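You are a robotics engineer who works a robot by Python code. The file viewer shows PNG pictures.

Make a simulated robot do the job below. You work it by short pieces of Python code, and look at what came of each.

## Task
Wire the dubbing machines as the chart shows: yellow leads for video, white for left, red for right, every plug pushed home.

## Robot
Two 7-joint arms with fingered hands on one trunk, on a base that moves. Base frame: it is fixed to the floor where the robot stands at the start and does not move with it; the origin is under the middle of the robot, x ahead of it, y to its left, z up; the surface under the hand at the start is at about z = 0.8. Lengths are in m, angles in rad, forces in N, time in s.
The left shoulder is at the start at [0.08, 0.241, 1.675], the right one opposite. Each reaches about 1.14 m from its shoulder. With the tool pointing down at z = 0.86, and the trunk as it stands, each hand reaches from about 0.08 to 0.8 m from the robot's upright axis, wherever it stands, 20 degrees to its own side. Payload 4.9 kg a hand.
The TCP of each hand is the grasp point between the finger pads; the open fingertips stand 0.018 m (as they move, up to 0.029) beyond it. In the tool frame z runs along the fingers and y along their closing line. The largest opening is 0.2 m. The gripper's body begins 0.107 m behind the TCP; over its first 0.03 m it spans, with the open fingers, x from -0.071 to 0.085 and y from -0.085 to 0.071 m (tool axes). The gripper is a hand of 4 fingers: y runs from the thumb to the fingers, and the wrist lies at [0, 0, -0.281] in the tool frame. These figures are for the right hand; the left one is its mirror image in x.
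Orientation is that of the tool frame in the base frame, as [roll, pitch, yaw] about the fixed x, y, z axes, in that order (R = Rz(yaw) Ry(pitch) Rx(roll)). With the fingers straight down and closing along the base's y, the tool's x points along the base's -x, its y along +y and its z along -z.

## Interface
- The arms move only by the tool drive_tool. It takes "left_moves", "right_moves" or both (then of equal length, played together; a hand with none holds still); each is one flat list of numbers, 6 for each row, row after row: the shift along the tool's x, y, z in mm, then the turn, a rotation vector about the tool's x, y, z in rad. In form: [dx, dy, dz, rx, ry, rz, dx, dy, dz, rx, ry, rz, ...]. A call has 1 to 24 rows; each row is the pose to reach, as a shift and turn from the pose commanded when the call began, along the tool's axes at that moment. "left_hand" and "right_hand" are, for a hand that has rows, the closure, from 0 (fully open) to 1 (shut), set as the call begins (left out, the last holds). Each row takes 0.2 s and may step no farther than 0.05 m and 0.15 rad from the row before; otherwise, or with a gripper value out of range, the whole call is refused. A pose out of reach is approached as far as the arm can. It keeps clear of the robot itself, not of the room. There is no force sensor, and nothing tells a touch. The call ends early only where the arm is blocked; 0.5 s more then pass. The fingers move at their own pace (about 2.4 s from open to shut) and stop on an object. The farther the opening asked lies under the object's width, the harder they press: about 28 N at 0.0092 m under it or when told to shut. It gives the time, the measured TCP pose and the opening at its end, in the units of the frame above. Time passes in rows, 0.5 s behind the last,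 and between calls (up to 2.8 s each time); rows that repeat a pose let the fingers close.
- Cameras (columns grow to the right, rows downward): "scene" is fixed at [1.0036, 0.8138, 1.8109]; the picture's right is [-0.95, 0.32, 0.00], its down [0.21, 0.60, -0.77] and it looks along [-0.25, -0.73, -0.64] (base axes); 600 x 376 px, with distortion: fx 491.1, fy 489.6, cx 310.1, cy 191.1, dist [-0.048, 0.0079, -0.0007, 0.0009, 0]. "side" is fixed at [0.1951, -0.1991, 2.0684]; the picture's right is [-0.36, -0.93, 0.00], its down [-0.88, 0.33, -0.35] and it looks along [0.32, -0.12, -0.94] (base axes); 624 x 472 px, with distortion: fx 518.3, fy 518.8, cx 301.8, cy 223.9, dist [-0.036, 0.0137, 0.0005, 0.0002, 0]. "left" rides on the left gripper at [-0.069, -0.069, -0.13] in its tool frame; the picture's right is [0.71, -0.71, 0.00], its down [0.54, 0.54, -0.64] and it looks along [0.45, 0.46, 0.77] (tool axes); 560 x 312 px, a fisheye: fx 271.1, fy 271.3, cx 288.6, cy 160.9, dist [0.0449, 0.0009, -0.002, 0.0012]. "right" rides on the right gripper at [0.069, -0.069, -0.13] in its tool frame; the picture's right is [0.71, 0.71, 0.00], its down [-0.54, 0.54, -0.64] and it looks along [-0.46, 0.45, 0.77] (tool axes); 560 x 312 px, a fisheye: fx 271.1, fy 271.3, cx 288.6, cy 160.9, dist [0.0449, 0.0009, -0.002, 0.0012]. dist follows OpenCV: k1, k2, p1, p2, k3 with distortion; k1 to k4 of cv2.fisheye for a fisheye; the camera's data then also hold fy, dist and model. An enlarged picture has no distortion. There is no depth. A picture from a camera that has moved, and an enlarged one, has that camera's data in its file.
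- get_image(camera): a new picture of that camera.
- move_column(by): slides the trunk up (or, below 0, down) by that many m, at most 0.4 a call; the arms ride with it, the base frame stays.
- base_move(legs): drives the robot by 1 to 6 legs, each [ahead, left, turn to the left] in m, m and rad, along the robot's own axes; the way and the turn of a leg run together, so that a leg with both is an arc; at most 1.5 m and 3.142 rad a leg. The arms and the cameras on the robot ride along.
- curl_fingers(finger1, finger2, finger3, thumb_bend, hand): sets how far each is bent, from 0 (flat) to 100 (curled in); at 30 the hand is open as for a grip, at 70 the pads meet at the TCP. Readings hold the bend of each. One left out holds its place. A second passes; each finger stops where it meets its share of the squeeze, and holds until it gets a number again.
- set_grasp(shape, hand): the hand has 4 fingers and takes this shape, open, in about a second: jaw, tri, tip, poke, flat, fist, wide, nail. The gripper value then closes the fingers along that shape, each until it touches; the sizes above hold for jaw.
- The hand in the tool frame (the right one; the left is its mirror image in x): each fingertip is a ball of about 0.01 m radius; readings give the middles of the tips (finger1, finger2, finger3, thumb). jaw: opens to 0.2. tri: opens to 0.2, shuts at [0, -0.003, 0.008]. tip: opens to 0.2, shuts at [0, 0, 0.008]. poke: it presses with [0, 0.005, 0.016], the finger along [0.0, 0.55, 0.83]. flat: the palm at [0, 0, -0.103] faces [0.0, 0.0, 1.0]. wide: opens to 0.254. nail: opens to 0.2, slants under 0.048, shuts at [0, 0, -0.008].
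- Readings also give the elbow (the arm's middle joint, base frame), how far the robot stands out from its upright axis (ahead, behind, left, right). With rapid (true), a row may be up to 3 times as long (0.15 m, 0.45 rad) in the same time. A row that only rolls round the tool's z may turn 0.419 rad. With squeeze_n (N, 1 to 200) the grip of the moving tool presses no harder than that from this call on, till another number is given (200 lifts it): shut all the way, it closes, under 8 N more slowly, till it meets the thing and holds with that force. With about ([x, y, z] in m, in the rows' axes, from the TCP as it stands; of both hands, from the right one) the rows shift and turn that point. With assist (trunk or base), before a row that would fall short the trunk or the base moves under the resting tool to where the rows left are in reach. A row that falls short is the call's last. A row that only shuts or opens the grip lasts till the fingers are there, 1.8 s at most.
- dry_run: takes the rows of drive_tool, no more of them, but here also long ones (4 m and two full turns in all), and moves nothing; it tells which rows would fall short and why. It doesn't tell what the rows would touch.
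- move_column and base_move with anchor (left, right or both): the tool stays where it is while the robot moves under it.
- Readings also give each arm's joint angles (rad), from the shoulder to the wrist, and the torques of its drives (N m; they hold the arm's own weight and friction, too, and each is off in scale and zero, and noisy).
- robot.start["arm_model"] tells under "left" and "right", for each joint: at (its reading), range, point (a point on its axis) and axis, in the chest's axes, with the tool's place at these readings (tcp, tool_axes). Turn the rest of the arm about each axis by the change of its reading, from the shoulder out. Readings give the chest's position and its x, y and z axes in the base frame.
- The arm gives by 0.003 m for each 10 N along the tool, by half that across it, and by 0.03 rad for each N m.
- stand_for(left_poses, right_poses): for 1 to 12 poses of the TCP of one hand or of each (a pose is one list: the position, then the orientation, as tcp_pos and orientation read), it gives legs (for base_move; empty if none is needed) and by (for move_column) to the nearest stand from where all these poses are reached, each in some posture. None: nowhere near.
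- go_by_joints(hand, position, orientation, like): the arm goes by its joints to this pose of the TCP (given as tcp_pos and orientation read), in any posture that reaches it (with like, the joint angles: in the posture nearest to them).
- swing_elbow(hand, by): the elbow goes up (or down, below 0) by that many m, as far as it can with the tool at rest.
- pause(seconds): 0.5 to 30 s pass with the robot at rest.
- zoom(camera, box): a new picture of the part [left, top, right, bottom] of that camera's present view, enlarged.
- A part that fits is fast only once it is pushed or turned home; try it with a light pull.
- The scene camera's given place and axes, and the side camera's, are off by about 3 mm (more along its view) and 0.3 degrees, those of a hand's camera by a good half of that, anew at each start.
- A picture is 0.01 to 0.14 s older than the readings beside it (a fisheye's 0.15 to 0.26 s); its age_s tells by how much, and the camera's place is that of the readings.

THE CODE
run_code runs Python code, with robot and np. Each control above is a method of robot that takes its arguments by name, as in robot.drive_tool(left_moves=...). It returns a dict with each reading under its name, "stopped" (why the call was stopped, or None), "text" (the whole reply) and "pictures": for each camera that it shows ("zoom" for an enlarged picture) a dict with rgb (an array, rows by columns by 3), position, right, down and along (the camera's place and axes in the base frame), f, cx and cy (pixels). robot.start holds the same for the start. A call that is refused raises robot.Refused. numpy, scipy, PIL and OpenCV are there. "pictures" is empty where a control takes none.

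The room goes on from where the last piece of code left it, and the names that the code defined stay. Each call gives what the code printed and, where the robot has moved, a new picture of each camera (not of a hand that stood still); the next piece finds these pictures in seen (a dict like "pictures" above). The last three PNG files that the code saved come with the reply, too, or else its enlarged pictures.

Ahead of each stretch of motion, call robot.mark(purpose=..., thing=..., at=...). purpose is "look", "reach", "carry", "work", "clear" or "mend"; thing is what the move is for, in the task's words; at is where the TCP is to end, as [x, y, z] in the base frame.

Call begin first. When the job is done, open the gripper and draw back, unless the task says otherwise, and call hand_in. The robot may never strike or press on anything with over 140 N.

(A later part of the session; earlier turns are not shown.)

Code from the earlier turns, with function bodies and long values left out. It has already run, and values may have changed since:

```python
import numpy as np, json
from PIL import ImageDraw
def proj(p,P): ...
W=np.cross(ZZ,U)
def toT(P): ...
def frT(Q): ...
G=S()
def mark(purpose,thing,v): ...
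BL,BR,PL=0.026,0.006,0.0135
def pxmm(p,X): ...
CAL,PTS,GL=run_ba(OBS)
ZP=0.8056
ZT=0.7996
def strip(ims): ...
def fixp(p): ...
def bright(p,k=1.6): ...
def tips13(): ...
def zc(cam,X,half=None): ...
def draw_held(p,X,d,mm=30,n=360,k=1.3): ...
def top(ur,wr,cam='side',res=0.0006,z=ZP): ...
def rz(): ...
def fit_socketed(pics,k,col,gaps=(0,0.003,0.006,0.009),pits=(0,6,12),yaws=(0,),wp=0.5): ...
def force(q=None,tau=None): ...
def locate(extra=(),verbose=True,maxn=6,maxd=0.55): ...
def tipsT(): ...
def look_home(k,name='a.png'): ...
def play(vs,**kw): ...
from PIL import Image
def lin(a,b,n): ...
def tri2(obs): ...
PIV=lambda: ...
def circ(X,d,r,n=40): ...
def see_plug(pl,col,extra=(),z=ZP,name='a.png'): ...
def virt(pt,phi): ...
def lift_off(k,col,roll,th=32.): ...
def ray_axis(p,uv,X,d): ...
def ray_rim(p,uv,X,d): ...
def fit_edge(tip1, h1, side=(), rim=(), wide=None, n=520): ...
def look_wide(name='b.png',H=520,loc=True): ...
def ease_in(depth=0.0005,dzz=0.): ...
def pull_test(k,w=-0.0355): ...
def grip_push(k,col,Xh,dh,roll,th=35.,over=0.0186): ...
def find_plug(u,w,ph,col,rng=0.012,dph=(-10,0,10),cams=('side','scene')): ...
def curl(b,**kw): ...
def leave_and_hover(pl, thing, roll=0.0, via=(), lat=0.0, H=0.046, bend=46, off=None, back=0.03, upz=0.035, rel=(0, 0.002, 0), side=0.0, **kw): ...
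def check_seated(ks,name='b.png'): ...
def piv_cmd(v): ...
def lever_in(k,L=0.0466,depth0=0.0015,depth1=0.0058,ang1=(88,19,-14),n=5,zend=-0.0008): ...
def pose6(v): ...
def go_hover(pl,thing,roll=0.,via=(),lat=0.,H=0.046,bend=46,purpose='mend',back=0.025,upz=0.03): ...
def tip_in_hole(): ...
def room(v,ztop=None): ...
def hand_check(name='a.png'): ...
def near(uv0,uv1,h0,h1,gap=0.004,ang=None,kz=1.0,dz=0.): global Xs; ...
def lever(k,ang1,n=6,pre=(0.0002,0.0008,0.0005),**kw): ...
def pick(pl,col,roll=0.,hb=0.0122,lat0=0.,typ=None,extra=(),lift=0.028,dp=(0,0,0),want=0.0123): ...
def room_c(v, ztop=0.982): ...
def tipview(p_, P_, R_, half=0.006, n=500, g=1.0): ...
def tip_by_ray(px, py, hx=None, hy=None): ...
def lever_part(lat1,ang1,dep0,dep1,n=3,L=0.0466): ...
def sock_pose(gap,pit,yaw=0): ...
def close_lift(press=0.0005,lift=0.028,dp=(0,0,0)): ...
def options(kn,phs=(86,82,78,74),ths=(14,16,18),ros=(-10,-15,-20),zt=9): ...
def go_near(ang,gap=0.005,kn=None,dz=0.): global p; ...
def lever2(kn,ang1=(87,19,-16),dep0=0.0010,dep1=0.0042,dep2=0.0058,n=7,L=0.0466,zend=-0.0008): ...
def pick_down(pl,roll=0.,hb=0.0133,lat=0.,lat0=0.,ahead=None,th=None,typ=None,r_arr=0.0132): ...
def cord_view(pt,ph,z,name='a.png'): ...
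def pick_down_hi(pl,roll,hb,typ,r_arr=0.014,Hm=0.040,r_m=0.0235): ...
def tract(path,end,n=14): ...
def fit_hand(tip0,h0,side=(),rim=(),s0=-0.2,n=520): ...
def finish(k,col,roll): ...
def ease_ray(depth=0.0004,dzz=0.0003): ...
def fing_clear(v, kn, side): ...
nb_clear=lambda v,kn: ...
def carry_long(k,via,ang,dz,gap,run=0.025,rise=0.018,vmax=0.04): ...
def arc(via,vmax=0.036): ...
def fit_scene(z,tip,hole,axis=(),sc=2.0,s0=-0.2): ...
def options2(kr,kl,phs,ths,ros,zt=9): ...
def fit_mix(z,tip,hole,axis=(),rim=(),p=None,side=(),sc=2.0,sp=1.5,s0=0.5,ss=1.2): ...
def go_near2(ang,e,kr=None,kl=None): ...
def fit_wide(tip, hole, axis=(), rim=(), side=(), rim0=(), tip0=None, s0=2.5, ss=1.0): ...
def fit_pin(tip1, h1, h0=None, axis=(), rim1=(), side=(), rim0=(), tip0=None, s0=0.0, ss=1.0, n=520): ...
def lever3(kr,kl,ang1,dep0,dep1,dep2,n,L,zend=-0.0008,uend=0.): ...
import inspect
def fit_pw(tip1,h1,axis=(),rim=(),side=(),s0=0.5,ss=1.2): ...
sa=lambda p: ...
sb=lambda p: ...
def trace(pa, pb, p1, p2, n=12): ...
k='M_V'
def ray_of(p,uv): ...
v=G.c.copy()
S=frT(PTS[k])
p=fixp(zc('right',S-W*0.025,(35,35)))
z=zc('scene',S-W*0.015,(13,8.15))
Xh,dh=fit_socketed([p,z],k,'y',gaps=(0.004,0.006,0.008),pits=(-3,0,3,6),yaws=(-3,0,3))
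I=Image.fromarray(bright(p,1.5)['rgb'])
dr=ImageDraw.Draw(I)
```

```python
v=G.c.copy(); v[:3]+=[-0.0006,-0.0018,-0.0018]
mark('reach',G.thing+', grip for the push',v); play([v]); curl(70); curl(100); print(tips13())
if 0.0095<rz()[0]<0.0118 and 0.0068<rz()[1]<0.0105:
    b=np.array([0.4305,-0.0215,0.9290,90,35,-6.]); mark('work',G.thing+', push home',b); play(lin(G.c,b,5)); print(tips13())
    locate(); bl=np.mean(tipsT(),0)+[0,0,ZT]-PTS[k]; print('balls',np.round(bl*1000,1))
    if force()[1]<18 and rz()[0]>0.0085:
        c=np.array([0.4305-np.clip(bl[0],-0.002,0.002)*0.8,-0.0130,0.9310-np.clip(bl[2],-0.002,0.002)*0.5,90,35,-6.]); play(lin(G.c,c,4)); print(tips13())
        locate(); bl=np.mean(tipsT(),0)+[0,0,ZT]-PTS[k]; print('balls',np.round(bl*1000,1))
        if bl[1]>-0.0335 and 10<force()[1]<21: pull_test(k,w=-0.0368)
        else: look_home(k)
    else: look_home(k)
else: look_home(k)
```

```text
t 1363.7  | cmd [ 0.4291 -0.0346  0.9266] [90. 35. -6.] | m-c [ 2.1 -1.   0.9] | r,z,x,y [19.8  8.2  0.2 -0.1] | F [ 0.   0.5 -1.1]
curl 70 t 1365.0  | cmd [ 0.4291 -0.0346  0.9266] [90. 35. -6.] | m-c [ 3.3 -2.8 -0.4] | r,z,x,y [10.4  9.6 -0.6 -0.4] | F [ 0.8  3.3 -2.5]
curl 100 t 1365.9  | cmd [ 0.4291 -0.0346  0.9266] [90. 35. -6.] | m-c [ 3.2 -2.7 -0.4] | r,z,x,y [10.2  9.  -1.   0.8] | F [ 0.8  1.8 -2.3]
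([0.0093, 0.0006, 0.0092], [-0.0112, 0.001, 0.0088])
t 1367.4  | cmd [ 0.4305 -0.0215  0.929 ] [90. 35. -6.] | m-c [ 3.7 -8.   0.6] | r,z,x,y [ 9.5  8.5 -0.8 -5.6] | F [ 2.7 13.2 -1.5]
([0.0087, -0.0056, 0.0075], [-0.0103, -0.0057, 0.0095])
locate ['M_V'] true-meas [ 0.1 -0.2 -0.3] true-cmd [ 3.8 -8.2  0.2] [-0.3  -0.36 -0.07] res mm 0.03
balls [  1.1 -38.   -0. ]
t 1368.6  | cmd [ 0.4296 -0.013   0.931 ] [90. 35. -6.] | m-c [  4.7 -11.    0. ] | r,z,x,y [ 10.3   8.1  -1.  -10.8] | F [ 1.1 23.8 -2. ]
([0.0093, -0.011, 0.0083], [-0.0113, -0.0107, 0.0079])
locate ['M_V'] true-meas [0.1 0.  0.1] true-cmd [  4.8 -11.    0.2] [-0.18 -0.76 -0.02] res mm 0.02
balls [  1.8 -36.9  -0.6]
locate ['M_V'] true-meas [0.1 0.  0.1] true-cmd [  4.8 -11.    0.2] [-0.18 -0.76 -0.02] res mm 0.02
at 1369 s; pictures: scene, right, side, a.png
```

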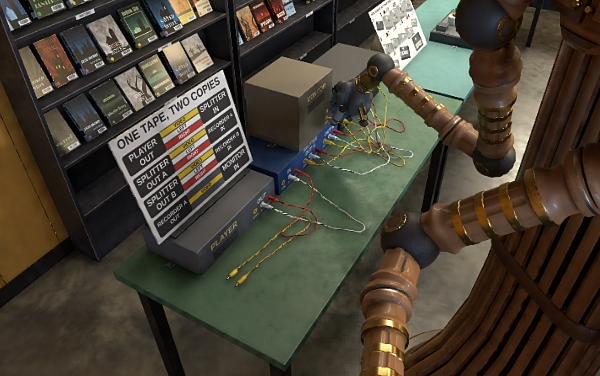

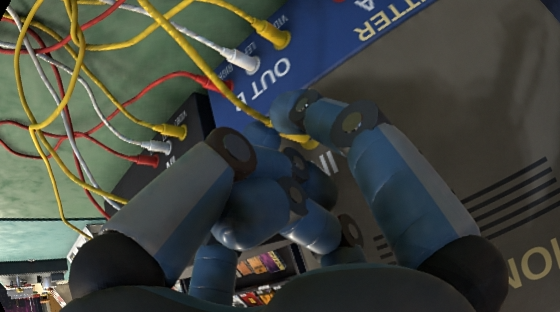

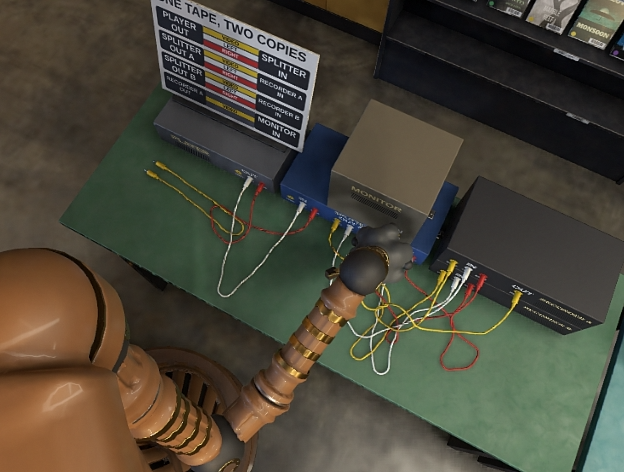

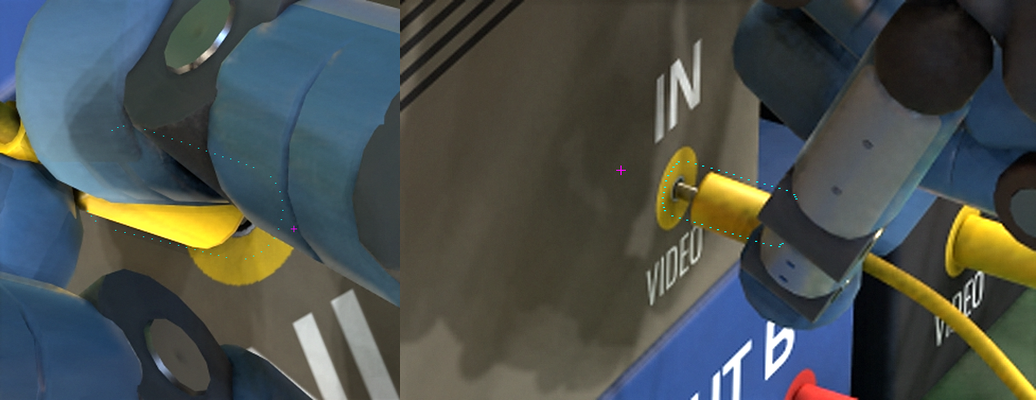

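```python
S=frT(PTS[k]); p=fixp(zc('right',S-W*0.02,(35,35))); z=zc('scene',S-W*0.015,(13,8.15))
Xh,dh=fit_socketed([p,z],k,'y',gaps=(0.004,0.006,0.008),pits=(0,4,8),yaws=(0,3))
strip([draw_held(a,Xh,dh,mm=45,n=520,k=1.3) for a in (p,z)]).save('a.png')
print('relief',np.round((toT(Xh-dh*0.0205)-PTS[k])*1000,1),'balls',np.round((np.mean(tipsT(),0)+[0,0,ZT]-PTS[k])*1000,1))
```

```text
gap mm 6.2 pitch 7.6 yaw 4.8 score 0.30
relief [  3.3 -39.2  -5.2] balls [  1.8 -36.9  -0.6]
at 1369 s; pictures: a.png
```

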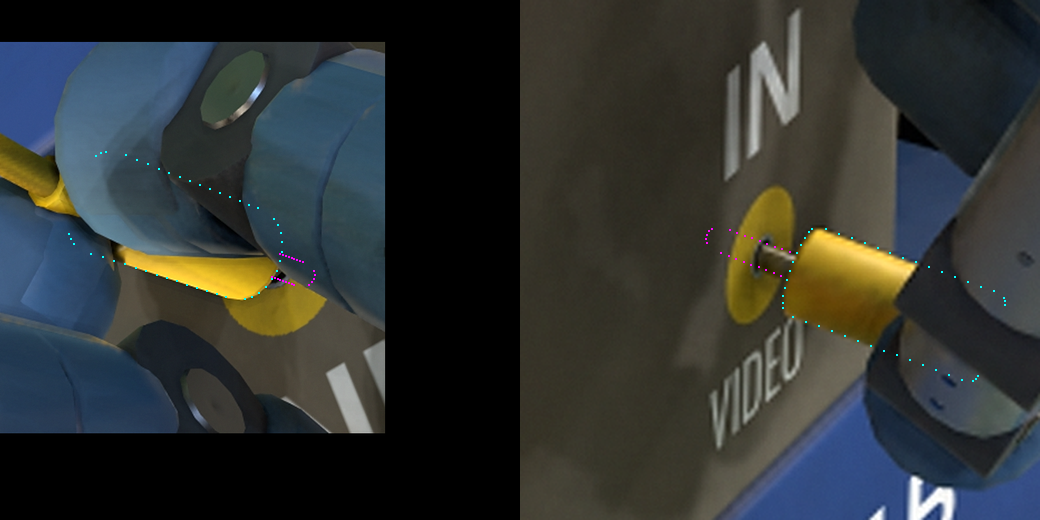

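```python
a=G.c.copy(); a[:3]+=[-0.001,-0.005,0.001]; b=G.c.copy(); b[:3]+=[-0.002,-0.004,0.0045]
mark('work',G.thing+', push home',b); play([a,(a+b)/2,b,b]); print(tips13())
locate(); print('balls',np.round((np.mean(tipsT(),0)+[0,0,ZT]-PTS[k])*1000,1))
S=frT(PTS[k]); p=fixp(zc('right',S-W*0.02,(35,35))); z=zc('scene',S-W*0.015,(13,8.15))
Xh,dh=fit_socketed([p,z],k,'y',gaps=(0,0.003,0.006),pits=(0,4,8),yaws=(0,3))
strip([draw_held(a,Xh,dh,mm=45,n=520,k=1.3) for a in (p,z)]).save('a.png')
```

```text
t 1369.9  | cmd [ 0.4276 -0.017   0.9355] [90. 35. -6.] | m-c [ 4.9 -4.6 -2.1] | r,z,x,y [ 9.8  7.7 -0.8 -5.9] | F [-0.2 11.1  0.5]
([0.009, -0.0056, 0.0077], [-0.0107, -0.0061, 0.0077])
locate [] true-meas [0. 0. 0.] true-cmd [ 4.9 -4.6 -2.1] [-0.18 -0.42  0.1 ] res mm None
balls [ -0.7 -30.5   4.8]
gap mm -0.2 pitch -9.3 yaw -11.5 score 0.19
at 1370 s; pictures: scene, right, side, a.png
```

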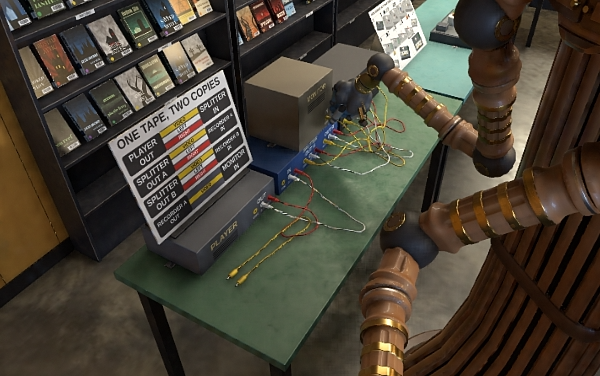

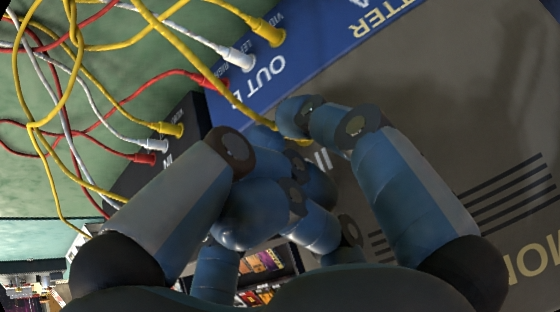

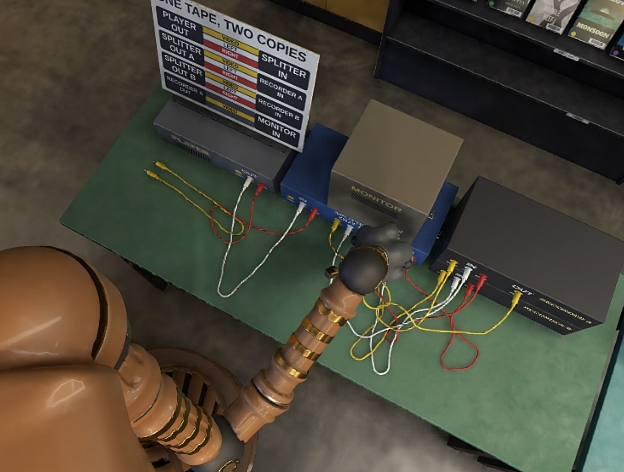

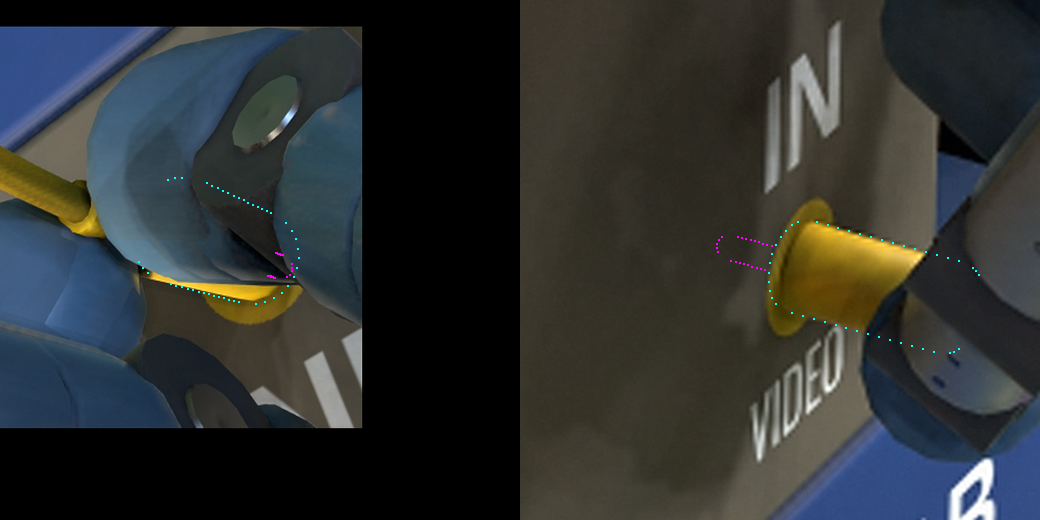

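```python
c=G.c.copy(); c[:3]+=[0.0003,0.004,0.0008]
mark('work',G.thing+', push home',c); play(lin(G.c,c,2)+[c]); print(tips13()); print('balls',np.round((np.mean(tipsT(),0)+[0,0,ZT]-PTS[k])*1000,1))
look_home(k,'b.png')
a=c.copy(); a[:3]+=[0.0018,-0.0172,-0.0058]
mark('work',G.thing+', light pull',a); play(lin(G.c,a,4)); print(tips13()); look_home(k)
```

```text
t 1370.6  | cmd [ 0.4279 -0.013   0.9363] [90. 35. -6.] | m-c [ 3.1 -7.9 -0.8] | r,z,x,y [10.   7.6 -0.9 -8. ] | F [ 1.3 15.3  0.6]
([0.0091, -0.0081, 0.0079], [-0.0109, -0.008, 0.0072])
balls [ -0.5 -32.4   3.7]
locate [] true-meas [0. 0. 0.] true-cmd [ 3.1 -7.9 -0.8] [-0.24 -0.53  0.04] res mm None
t 1371.9  | cmd [ 0.4297 -0.0302  0.9305] [90. 35. -6.] | m-c [ 1.1  0.4 -0.8] | r,z,x,y [10.2  8.4 -1.4  1.5] | F [-0.7 -3.2  0.2]
([0.0088, 0.0017, 0.0076], [-0.0117, 0.0013, 0.0091])
locate [] true-meas [0. 0. 0.] true-cmd [ 1.1  0.4 -0.8] [-0.07  0.21  0.04] res mm None
at 1372 s; pictures: scene, right, side, b.png, a.png
```

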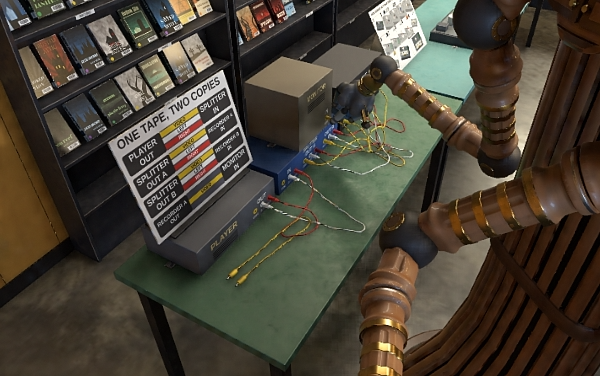

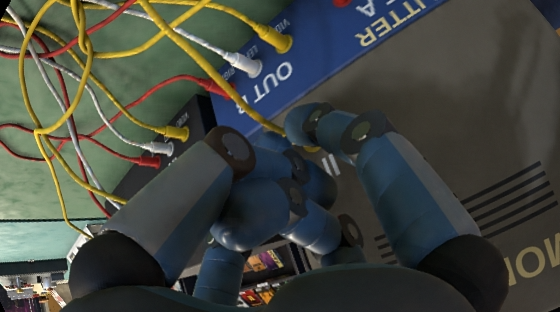

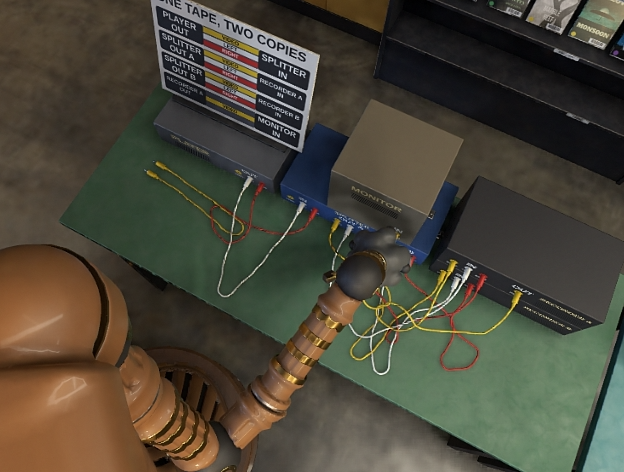

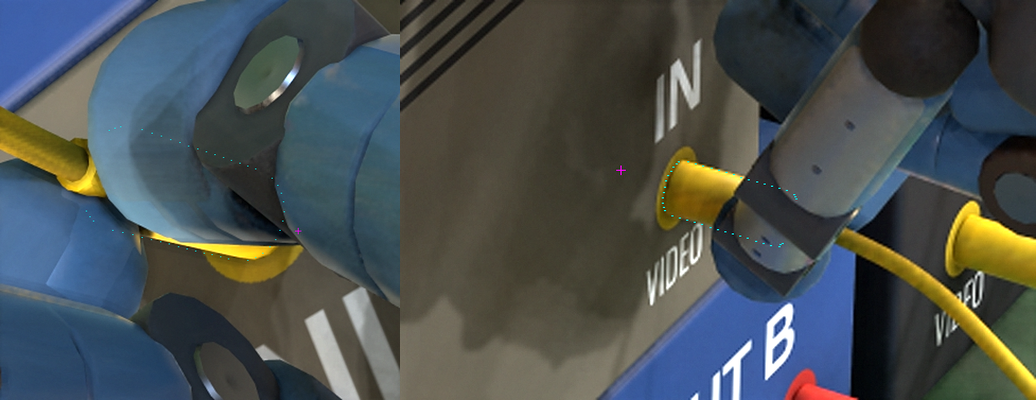

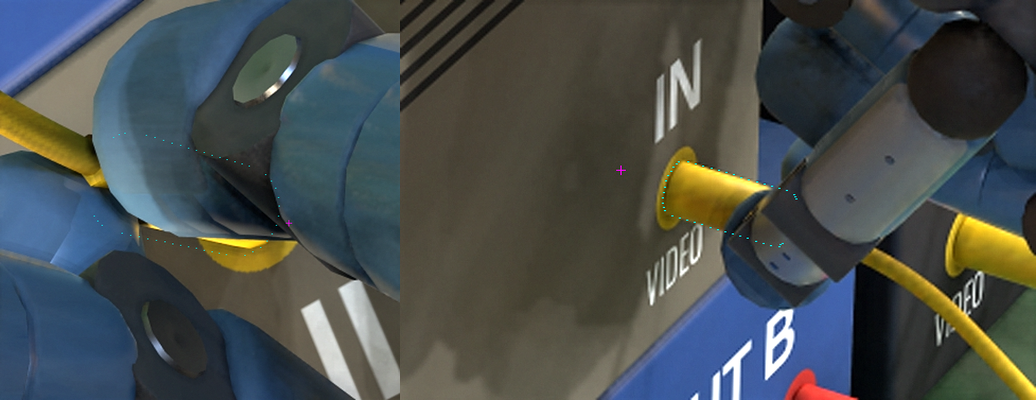

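```python
G.used.add(k)
top((-0.32,0.3),(-0.34,0.02),cam='side',res=0.00055).save('a.png')
y1f=find_plug(-0.2098,-0.0666,175,'y',rng=0.006); y1n=find_plug(-0.2169,-0.1002,176,'y',rng=0.006)
X=frT([0.03,-0.125,0.81]); a=zc('side',X,(48,36.3)); b=zc('scene',X,(48,30))
strip([Image.fromarray(bright(q_,1.5)['rgb']).resize((int(q_['rgb'].shape[1]*560/q_['rgb'].shape[0]),560),Image.LANCZOS) for q_ in (a,b)]).save('c.png')
```

```text
[ -0.2098  -0.0668 175.0464] 0.65
[ -0.2168  -0.1003 176.0745] 0.63
at 1372 s; pictures: a.png, c.png
```

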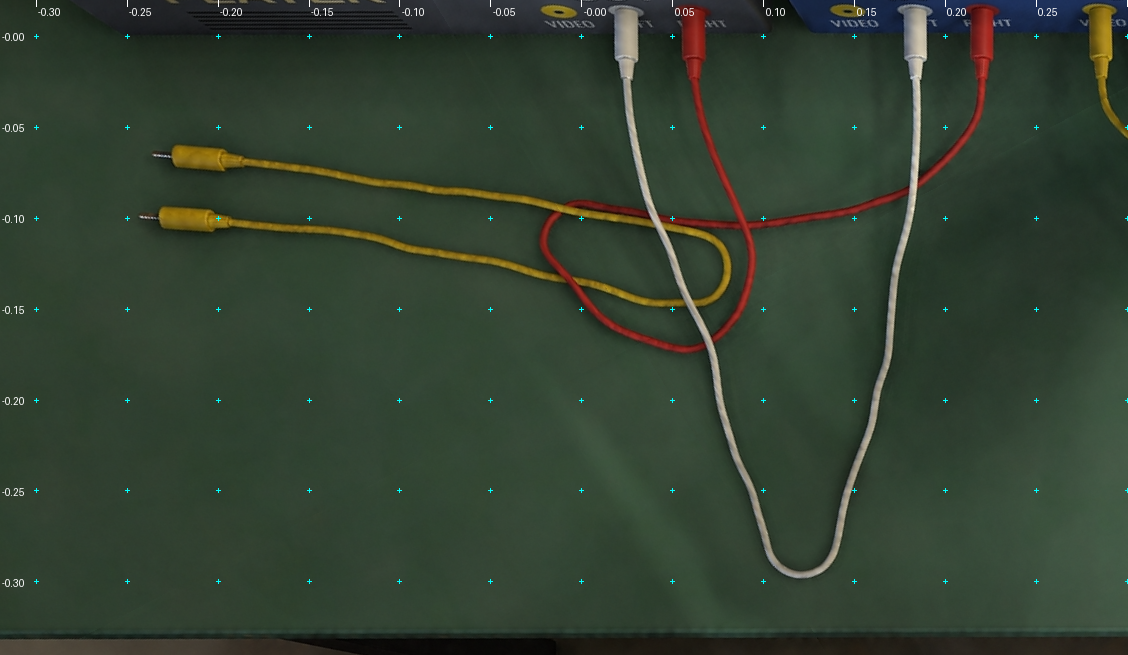

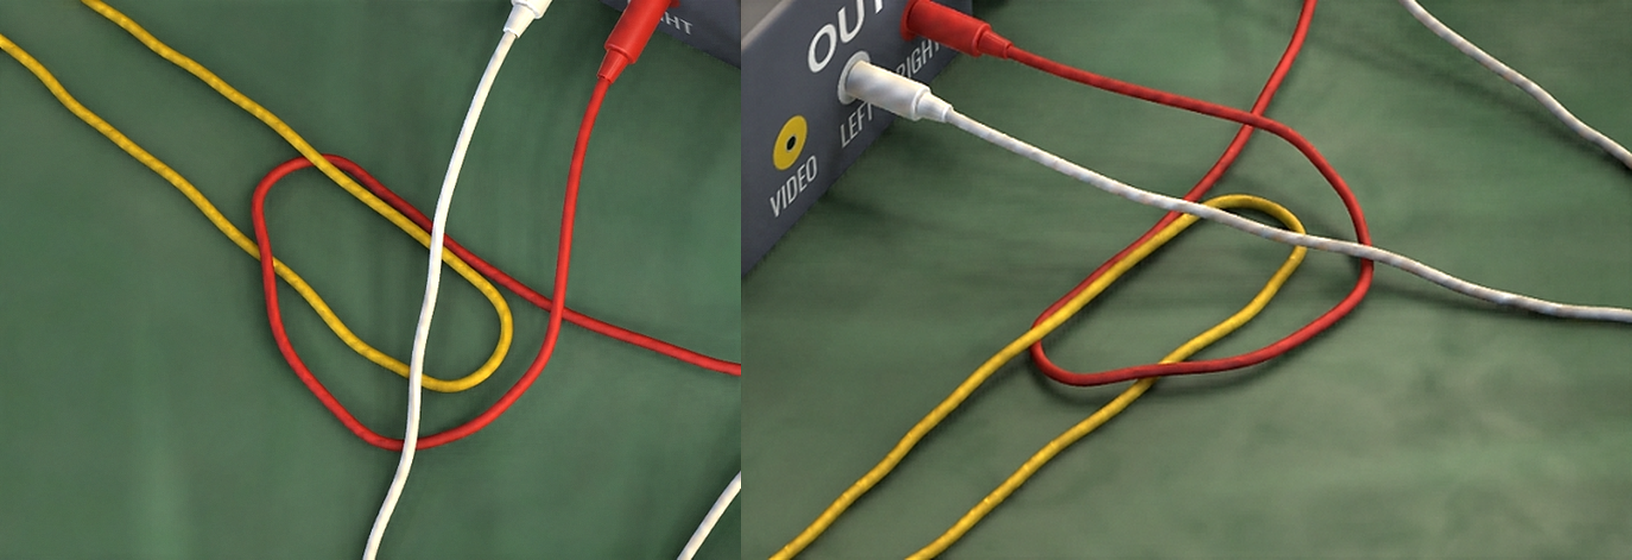

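```python
X=frT([-0.15,-0.03,0.88]); a=zc('side',X,(80,60.5)); b=zc('scene',X,(90,56.4))
strip([Image.fromarray(bright(q_,1.5)['rgb']).resize((int(q_['rgb'].shape[1]*560/q_['rgb'].shape[0]),560),Image.LANCZOS) for q_ in (a,b)]).save('c.png')
```

```text
at 1372 s; pictures: c.png
```

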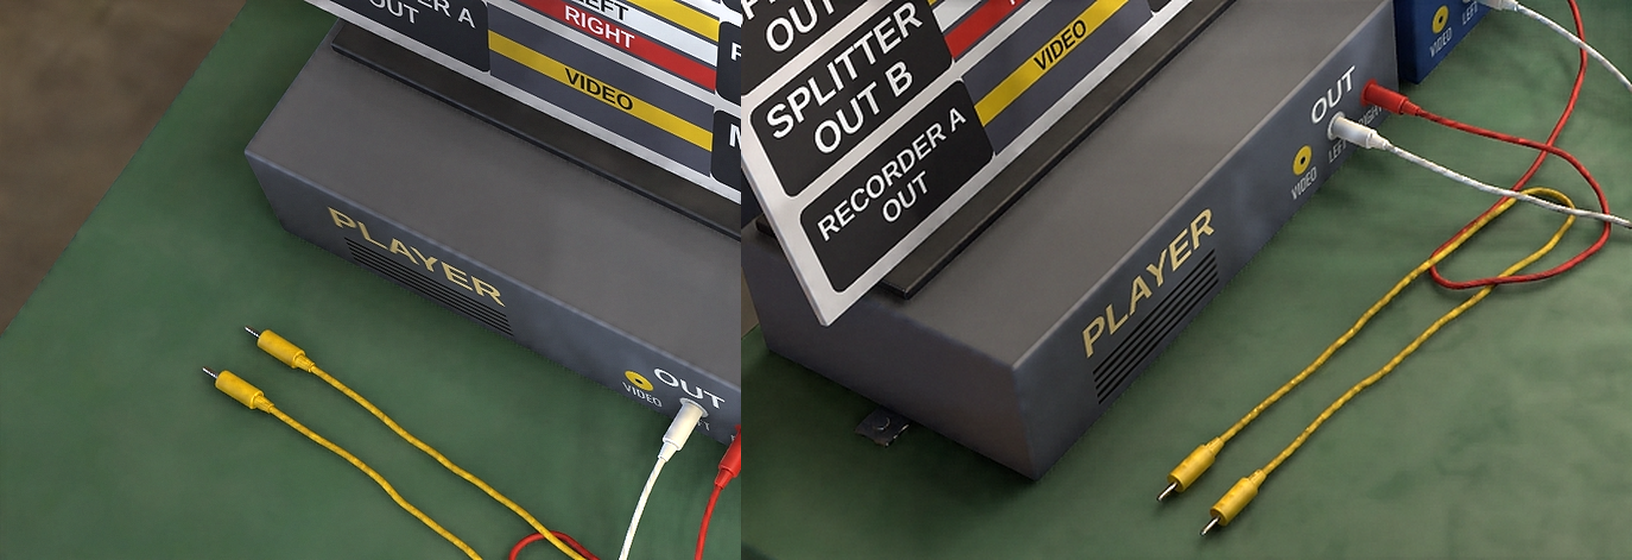

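```python
sa=lambda p:np.array(p)*a['rgb'].shape[0]/560-.5; sb=lambda p:(np.array(p)-[741,0])*b['rgb'].shape[0]/560-.5
print('player corner',np.round(toT(tri2([(a,sa((246,151))),(b,sb((1013,367)))])[0]),4))
pl=np.array([-0.2168,-0.1003,176.1])
ok=leave_and_hover(pl,'yellow lead for player to splitter, first plug',roll=-7,lat=0.008,via=[[0.34,-0.14,0.98,110,20,-5],[0.0,-0.16,0.93,165,6,-6],[-0.17,-0.125,0.87,176,2,-7]],rel=(0,0.003,0.001))
print(ok)
if ok: pl2=see_plug(pl,'y',extra=[(*y1f,'y')]); check_seated(['M_V'])
```

```text
player corner [-0.2547  0.004   0.889 ]
t 1372.6  | cmd [ 0.4297 -0.0272  0.9315] [90. 35. -6.] | m-c [ 1.5 -2.1 -0.6] | r,z,x,y [11.   8.4 -1.2 -0.4] | F [ 0.5  0.7 -0.7]
curl 46 t 1373.9  | cmd [ 0.4297 -0.0272  0.9315] [90. 35. -6.] | m-c [ 1.3 -1.8 -0.4] | r,z,x,y [15.2  8.9 -1.4  0.3] | F [ 0.4  0.5 -1.1]
t 1375.2  | cmd [ 0.4297 -0.0602  0.9655] [90. 35. -6.] | m-c [ 4.2 -0.8 -0.6] | r,z,x,y [21.4  8.6 -1.2  0.6] | F [ 0.   0.7 -0.7]
19 rows
every row is in reach
t 1380.1  | cmd [-0.2009 -0.1079  0.8371] [176.1   2.   -7. ] | m-c [ 4.2 -0.1 -0.9] | r,z,x,y [69.8  7.6  0.1 -0.6] | F [ 0.  -0.2  0. ]
[[0.0699, 0.0, 0.0078], [-0.0001, -0.0242, -0.0729], [-0.0697, -0.0011, 0.0074], [0.0003, 0.0216, -0.0228]] [-0.885, 0.197, 1.098, 1.805, -0.234, -1.77, -0.935]
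True
locate [] true-meas [0. 0. 0.] true-cmd [ 4.2 -0.1 -0.9] [ 0.06 -0.25  0.07] res mm None
hand cam [ -0.2164  -0.0969 175.8961] 0.78 vs given [ 0.4  3.4 -0.2]
two cams [-0.2161 -0.0971  0.8059] [176.6   1.4] [(np.float32(0.75), np.float32(0.6)), (np.float32(0.01), np.float32(0.09))]
at 1380 s; pictures: scene, right, side, a.png, b.png
```

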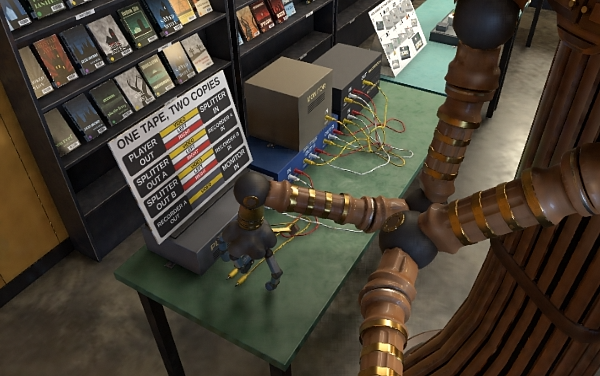

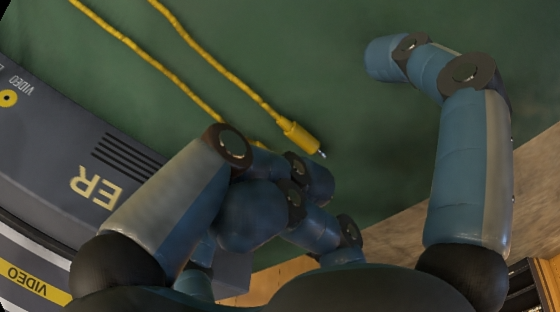

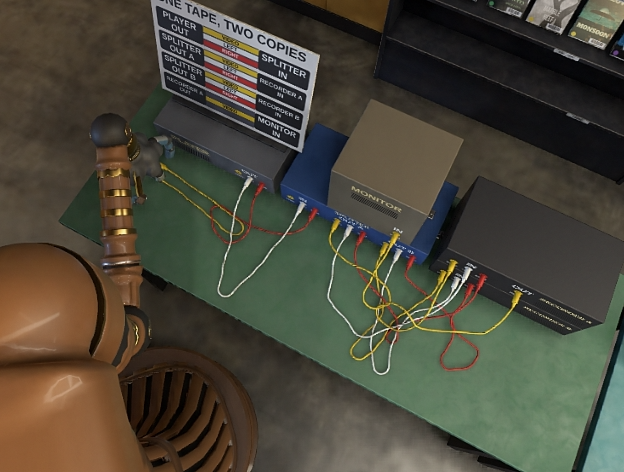

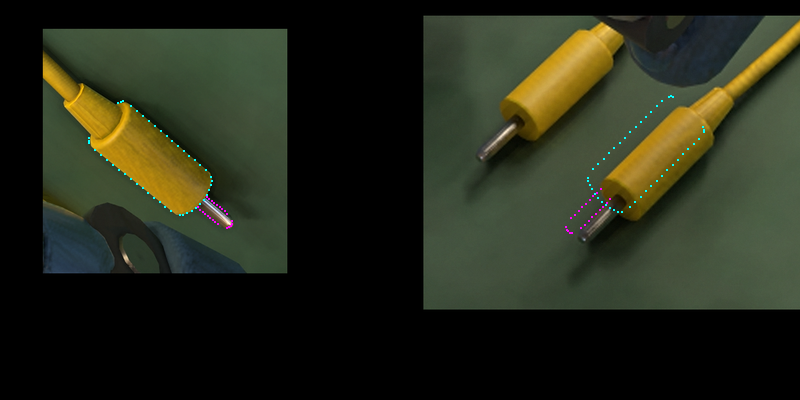

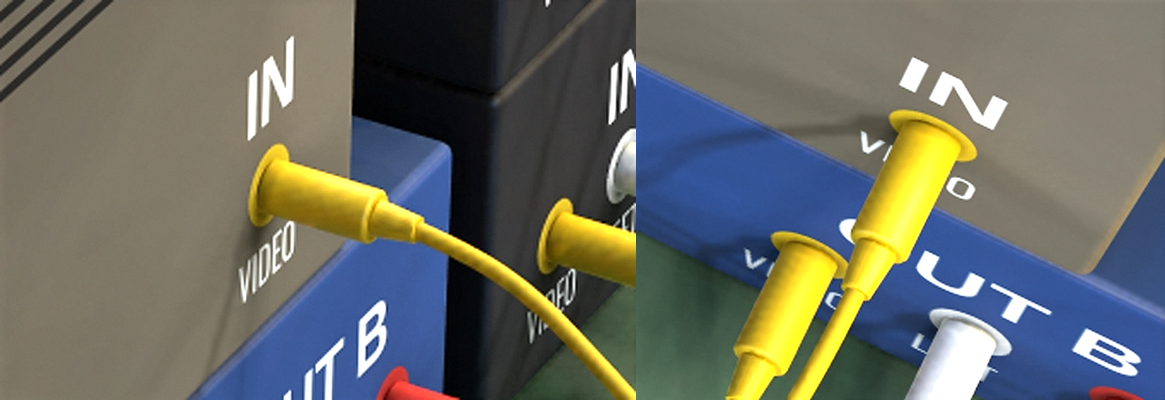

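```python
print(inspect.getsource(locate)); print(G.r['right_elbow'] if 'right_elbow' in G.r else [q for q in G.r if 'elbow' in q])
locate(extra=[(*y1n,'y')])
X=frT([y1n[0],y1n[1],ZP]); z=zc('scene',frT(G.t[:3])+[0,0,0.03],(45,28)); I=Image.fromarray(bright(z,1.6)['rgb']).resize((1200,746),Image.LANCZOS); dr=ImageDraw.Draw(I); s=1200/z['rgb'].shape[1]
for t in G.r['right_fingertips']:
    c_=proj(z,G.tP+G.tR@np.array(t))[0]*s; r_=10*pxmm(z,G.tP)*s; dr.ellipse([c_[0]-r_,c_[1]-r_,c_[0]+r_,c_[1]+r_],outline='cyan')
I.save('a.png')
```

```text
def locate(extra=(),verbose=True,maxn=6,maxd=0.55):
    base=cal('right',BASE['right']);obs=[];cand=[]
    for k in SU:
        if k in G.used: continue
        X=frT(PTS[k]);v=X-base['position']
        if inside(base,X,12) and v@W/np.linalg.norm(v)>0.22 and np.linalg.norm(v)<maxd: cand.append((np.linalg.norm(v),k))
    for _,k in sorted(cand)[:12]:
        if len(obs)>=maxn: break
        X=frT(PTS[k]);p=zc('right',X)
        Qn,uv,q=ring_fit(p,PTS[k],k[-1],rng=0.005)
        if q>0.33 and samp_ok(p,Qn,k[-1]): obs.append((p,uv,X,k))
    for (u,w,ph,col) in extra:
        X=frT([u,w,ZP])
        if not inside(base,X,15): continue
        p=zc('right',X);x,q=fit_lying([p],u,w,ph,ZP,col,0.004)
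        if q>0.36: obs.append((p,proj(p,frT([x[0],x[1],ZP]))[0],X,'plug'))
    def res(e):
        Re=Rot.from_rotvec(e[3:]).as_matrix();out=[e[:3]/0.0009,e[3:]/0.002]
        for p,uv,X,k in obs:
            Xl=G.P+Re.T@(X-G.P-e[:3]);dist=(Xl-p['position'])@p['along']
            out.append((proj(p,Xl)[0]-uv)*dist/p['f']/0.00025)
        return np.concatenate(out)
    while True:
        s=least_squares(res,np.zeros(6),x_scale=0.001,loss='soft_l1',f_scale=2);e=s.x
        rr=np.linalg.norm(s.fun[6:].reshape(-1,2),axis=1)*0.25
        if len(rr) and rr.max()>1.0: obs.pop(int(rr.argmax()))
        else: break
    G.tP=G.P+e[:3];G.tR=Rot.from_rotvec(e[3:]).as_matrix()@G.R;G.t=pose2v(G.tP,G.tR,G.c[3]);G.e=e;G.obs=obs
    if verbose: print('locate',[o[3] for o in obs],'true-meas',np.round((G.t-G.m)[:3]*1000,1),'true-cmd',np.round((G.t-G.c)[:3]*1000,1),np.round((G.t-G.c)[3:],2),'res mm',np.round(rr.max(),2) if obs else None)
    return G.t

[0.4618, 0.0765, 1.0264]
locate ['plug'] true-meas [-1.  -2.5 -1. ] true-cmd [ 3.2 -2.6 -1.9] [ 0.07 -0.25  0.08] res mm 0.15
at 1380 s; pictures: a.png
```

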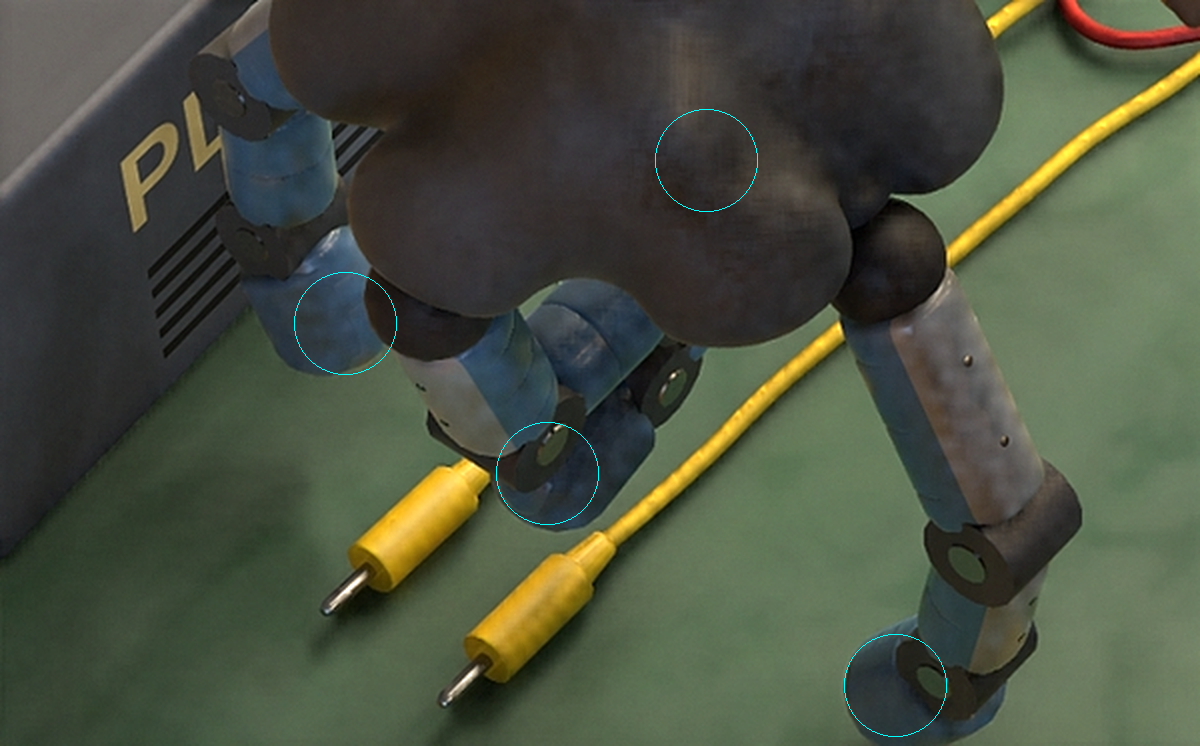

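```python
k='SI_V'; G.ztop=0.894
pl=np.array([-0.2168,-0.1003,176.0])
ok=pick(pl,'y',roll=-8.5,lat0=0.006,typ=[0.0034,-0.0028,-0.0018],extra=[(*y1f,'y')],want=0.0131); print(ok)
look_wide()
```

```text
t 1380.7  | cmd [-0.2001 -0.1052  0.8362] [176.   2.  -7.] | m-c [ 3.2 -1.8 -2.9] | r,z,x,y [69.8  7.6  0.1 -0.6] | F [-0.1  0.1  0.5]
curl 100 t 1382.0  | cmd [-0.2001 -0.1052  0.8362] [176.   2.  -7.] | m-c [ 3.1 -1.8 -2.7] | r,z,x,y [55.3  7.  -0.4 -0.2] | F [ 0.1 -0.  -0.3]
t 1383.9  | cmd [-0.1997 -0.0992  0.8212] [176.   2.  -7.] | m-c [ 3.8 -0.5  0.1] | r,z,x,y [26.2 -2.2  0.  -0.2] | F [ 0.1 -0.1  0. ]
t 1387.4  | cmd [-0.1997 -0.0993  0.804 ] [176.    2.   -8.5] | m-c [ 4.2 -0.9 -0.2] | r,z,x,y [ 10.2 -10.2   1.   -0. ] | F [ 0.1 -0.2  0.4]
locate [] true-meas [0. 0. 0.] true-cmd [ 4.2 -0.9 -0.2] [0.05 0.1  0.13] res mm None
balls z 14.2 final 14.4 press 1.3 rear face [ 1.3  8.4 -1.7]
t 1388.1  | cmd [-0.1997 -0.0993  0.8026] [176.    2.   -8.5] | m-c [ 3.6 -1.  -0.2] | r,z,x,y [ 10.2 -10.2   1.   -0. ] | F [-0.2  0.3 -1.6]
curl 100 t 1389.2  | cmd [-0.1997 -0.0993  0.8026] [176.    2.   -8.5] | m-c [ 4.  -0.8 -0.2] | r,z,x,y [ 9.6 -9.3 -0.3  0. ] | F [-0.3  0.  -2.3]
t 1390.6  | cmd [-0.1997 -0.0993  0.8306] [176.    2.   -8.5] | m-c [ 3.5 -0.8 -1.5] | r,z,x,y [10.4 -8.9  0.4  0.2] | F [ 0.2  0.3 -0.6]
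[[0.0108, 0.0006, -0.0088], [-0.0002, -0.0198, -0.0724], [-0.0099, -0.0001, -0.009], [0.0002, 0.0248, -0.0247]]
True
locate [] true-meas [0. 0. 0.] true-cmd [ 3.5 -0.8 -1.5] [ 0.11 -0.19 -0.09] res mm None
at 1391 s; pictures: scene, right, side, b.png
```

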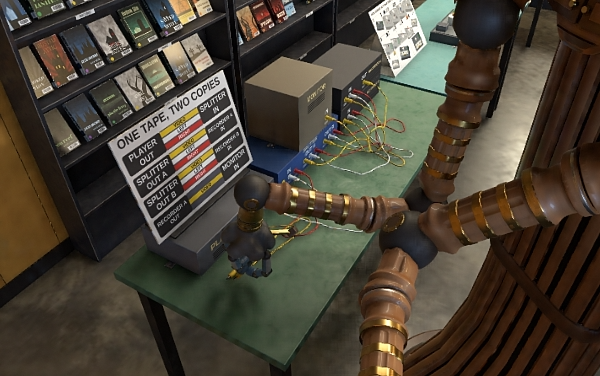

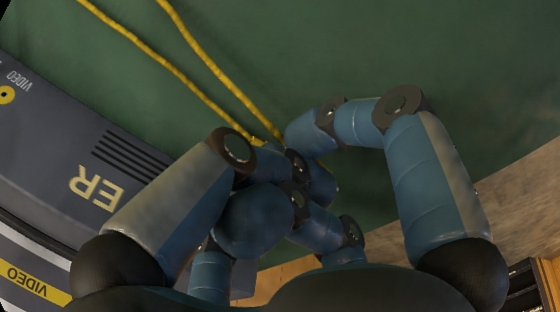

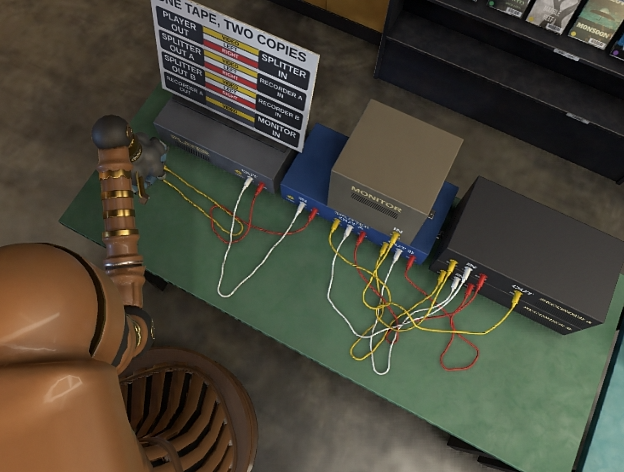

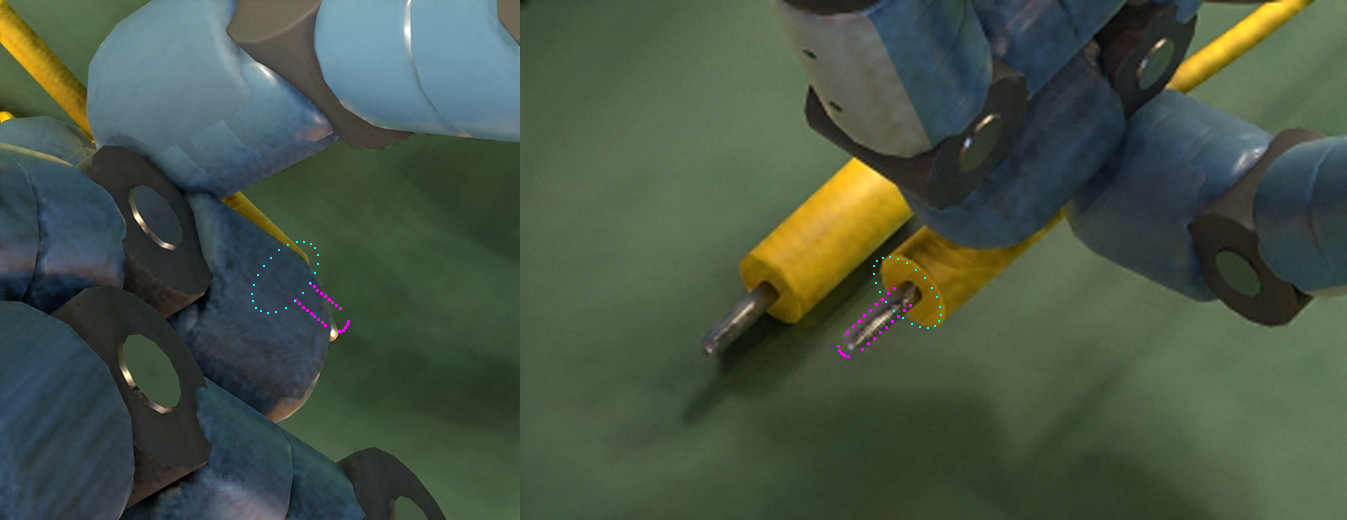

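```python
arc([[-0.188,-0.13,0.865,168,5,-6],[-0.10,-0.185,0.925,130,10,-4],[0.04,-0.215,0.94,95,12,-3],[0.165,-0.20,0.90,78,13,-3]],vmax=0.03)
top((-0.32,0.4),(-0.34,0.02),cam='side',res=0.0006).save('a.png'); top((-0.32,0.4),(-0.34,0.02),cam='scene',res=0.0006).save('c.png'); look_wide()
```

```text
20 rows
every row is in reach
t 1395.1  | cmd [ 0.165 -0.2    0.9  ] [78. 13. -3.] | m-c [ 3.7 -0.2 -2. ] | r,z,x,y [ 9.  -8.8  0.3  0. ] | F [0.7 0.  0.3]
([0.0093, 0.0002, -0.0089], [-0.0086, -0.0001, -0.0087]) [-0.37, -0.716, 0.707, 2.445, 0.236, -1.74, 0.922]
locate ['P_V'] true-meas [ 1.1 -0.2 -0.8] true-cmd [ 4.8 -0.4 -2.8] [ 0.31 -0.05  0.02] res mm 0.06
at 1395 s; pictures: scene, right, side, a.png, c.png, b.png
```

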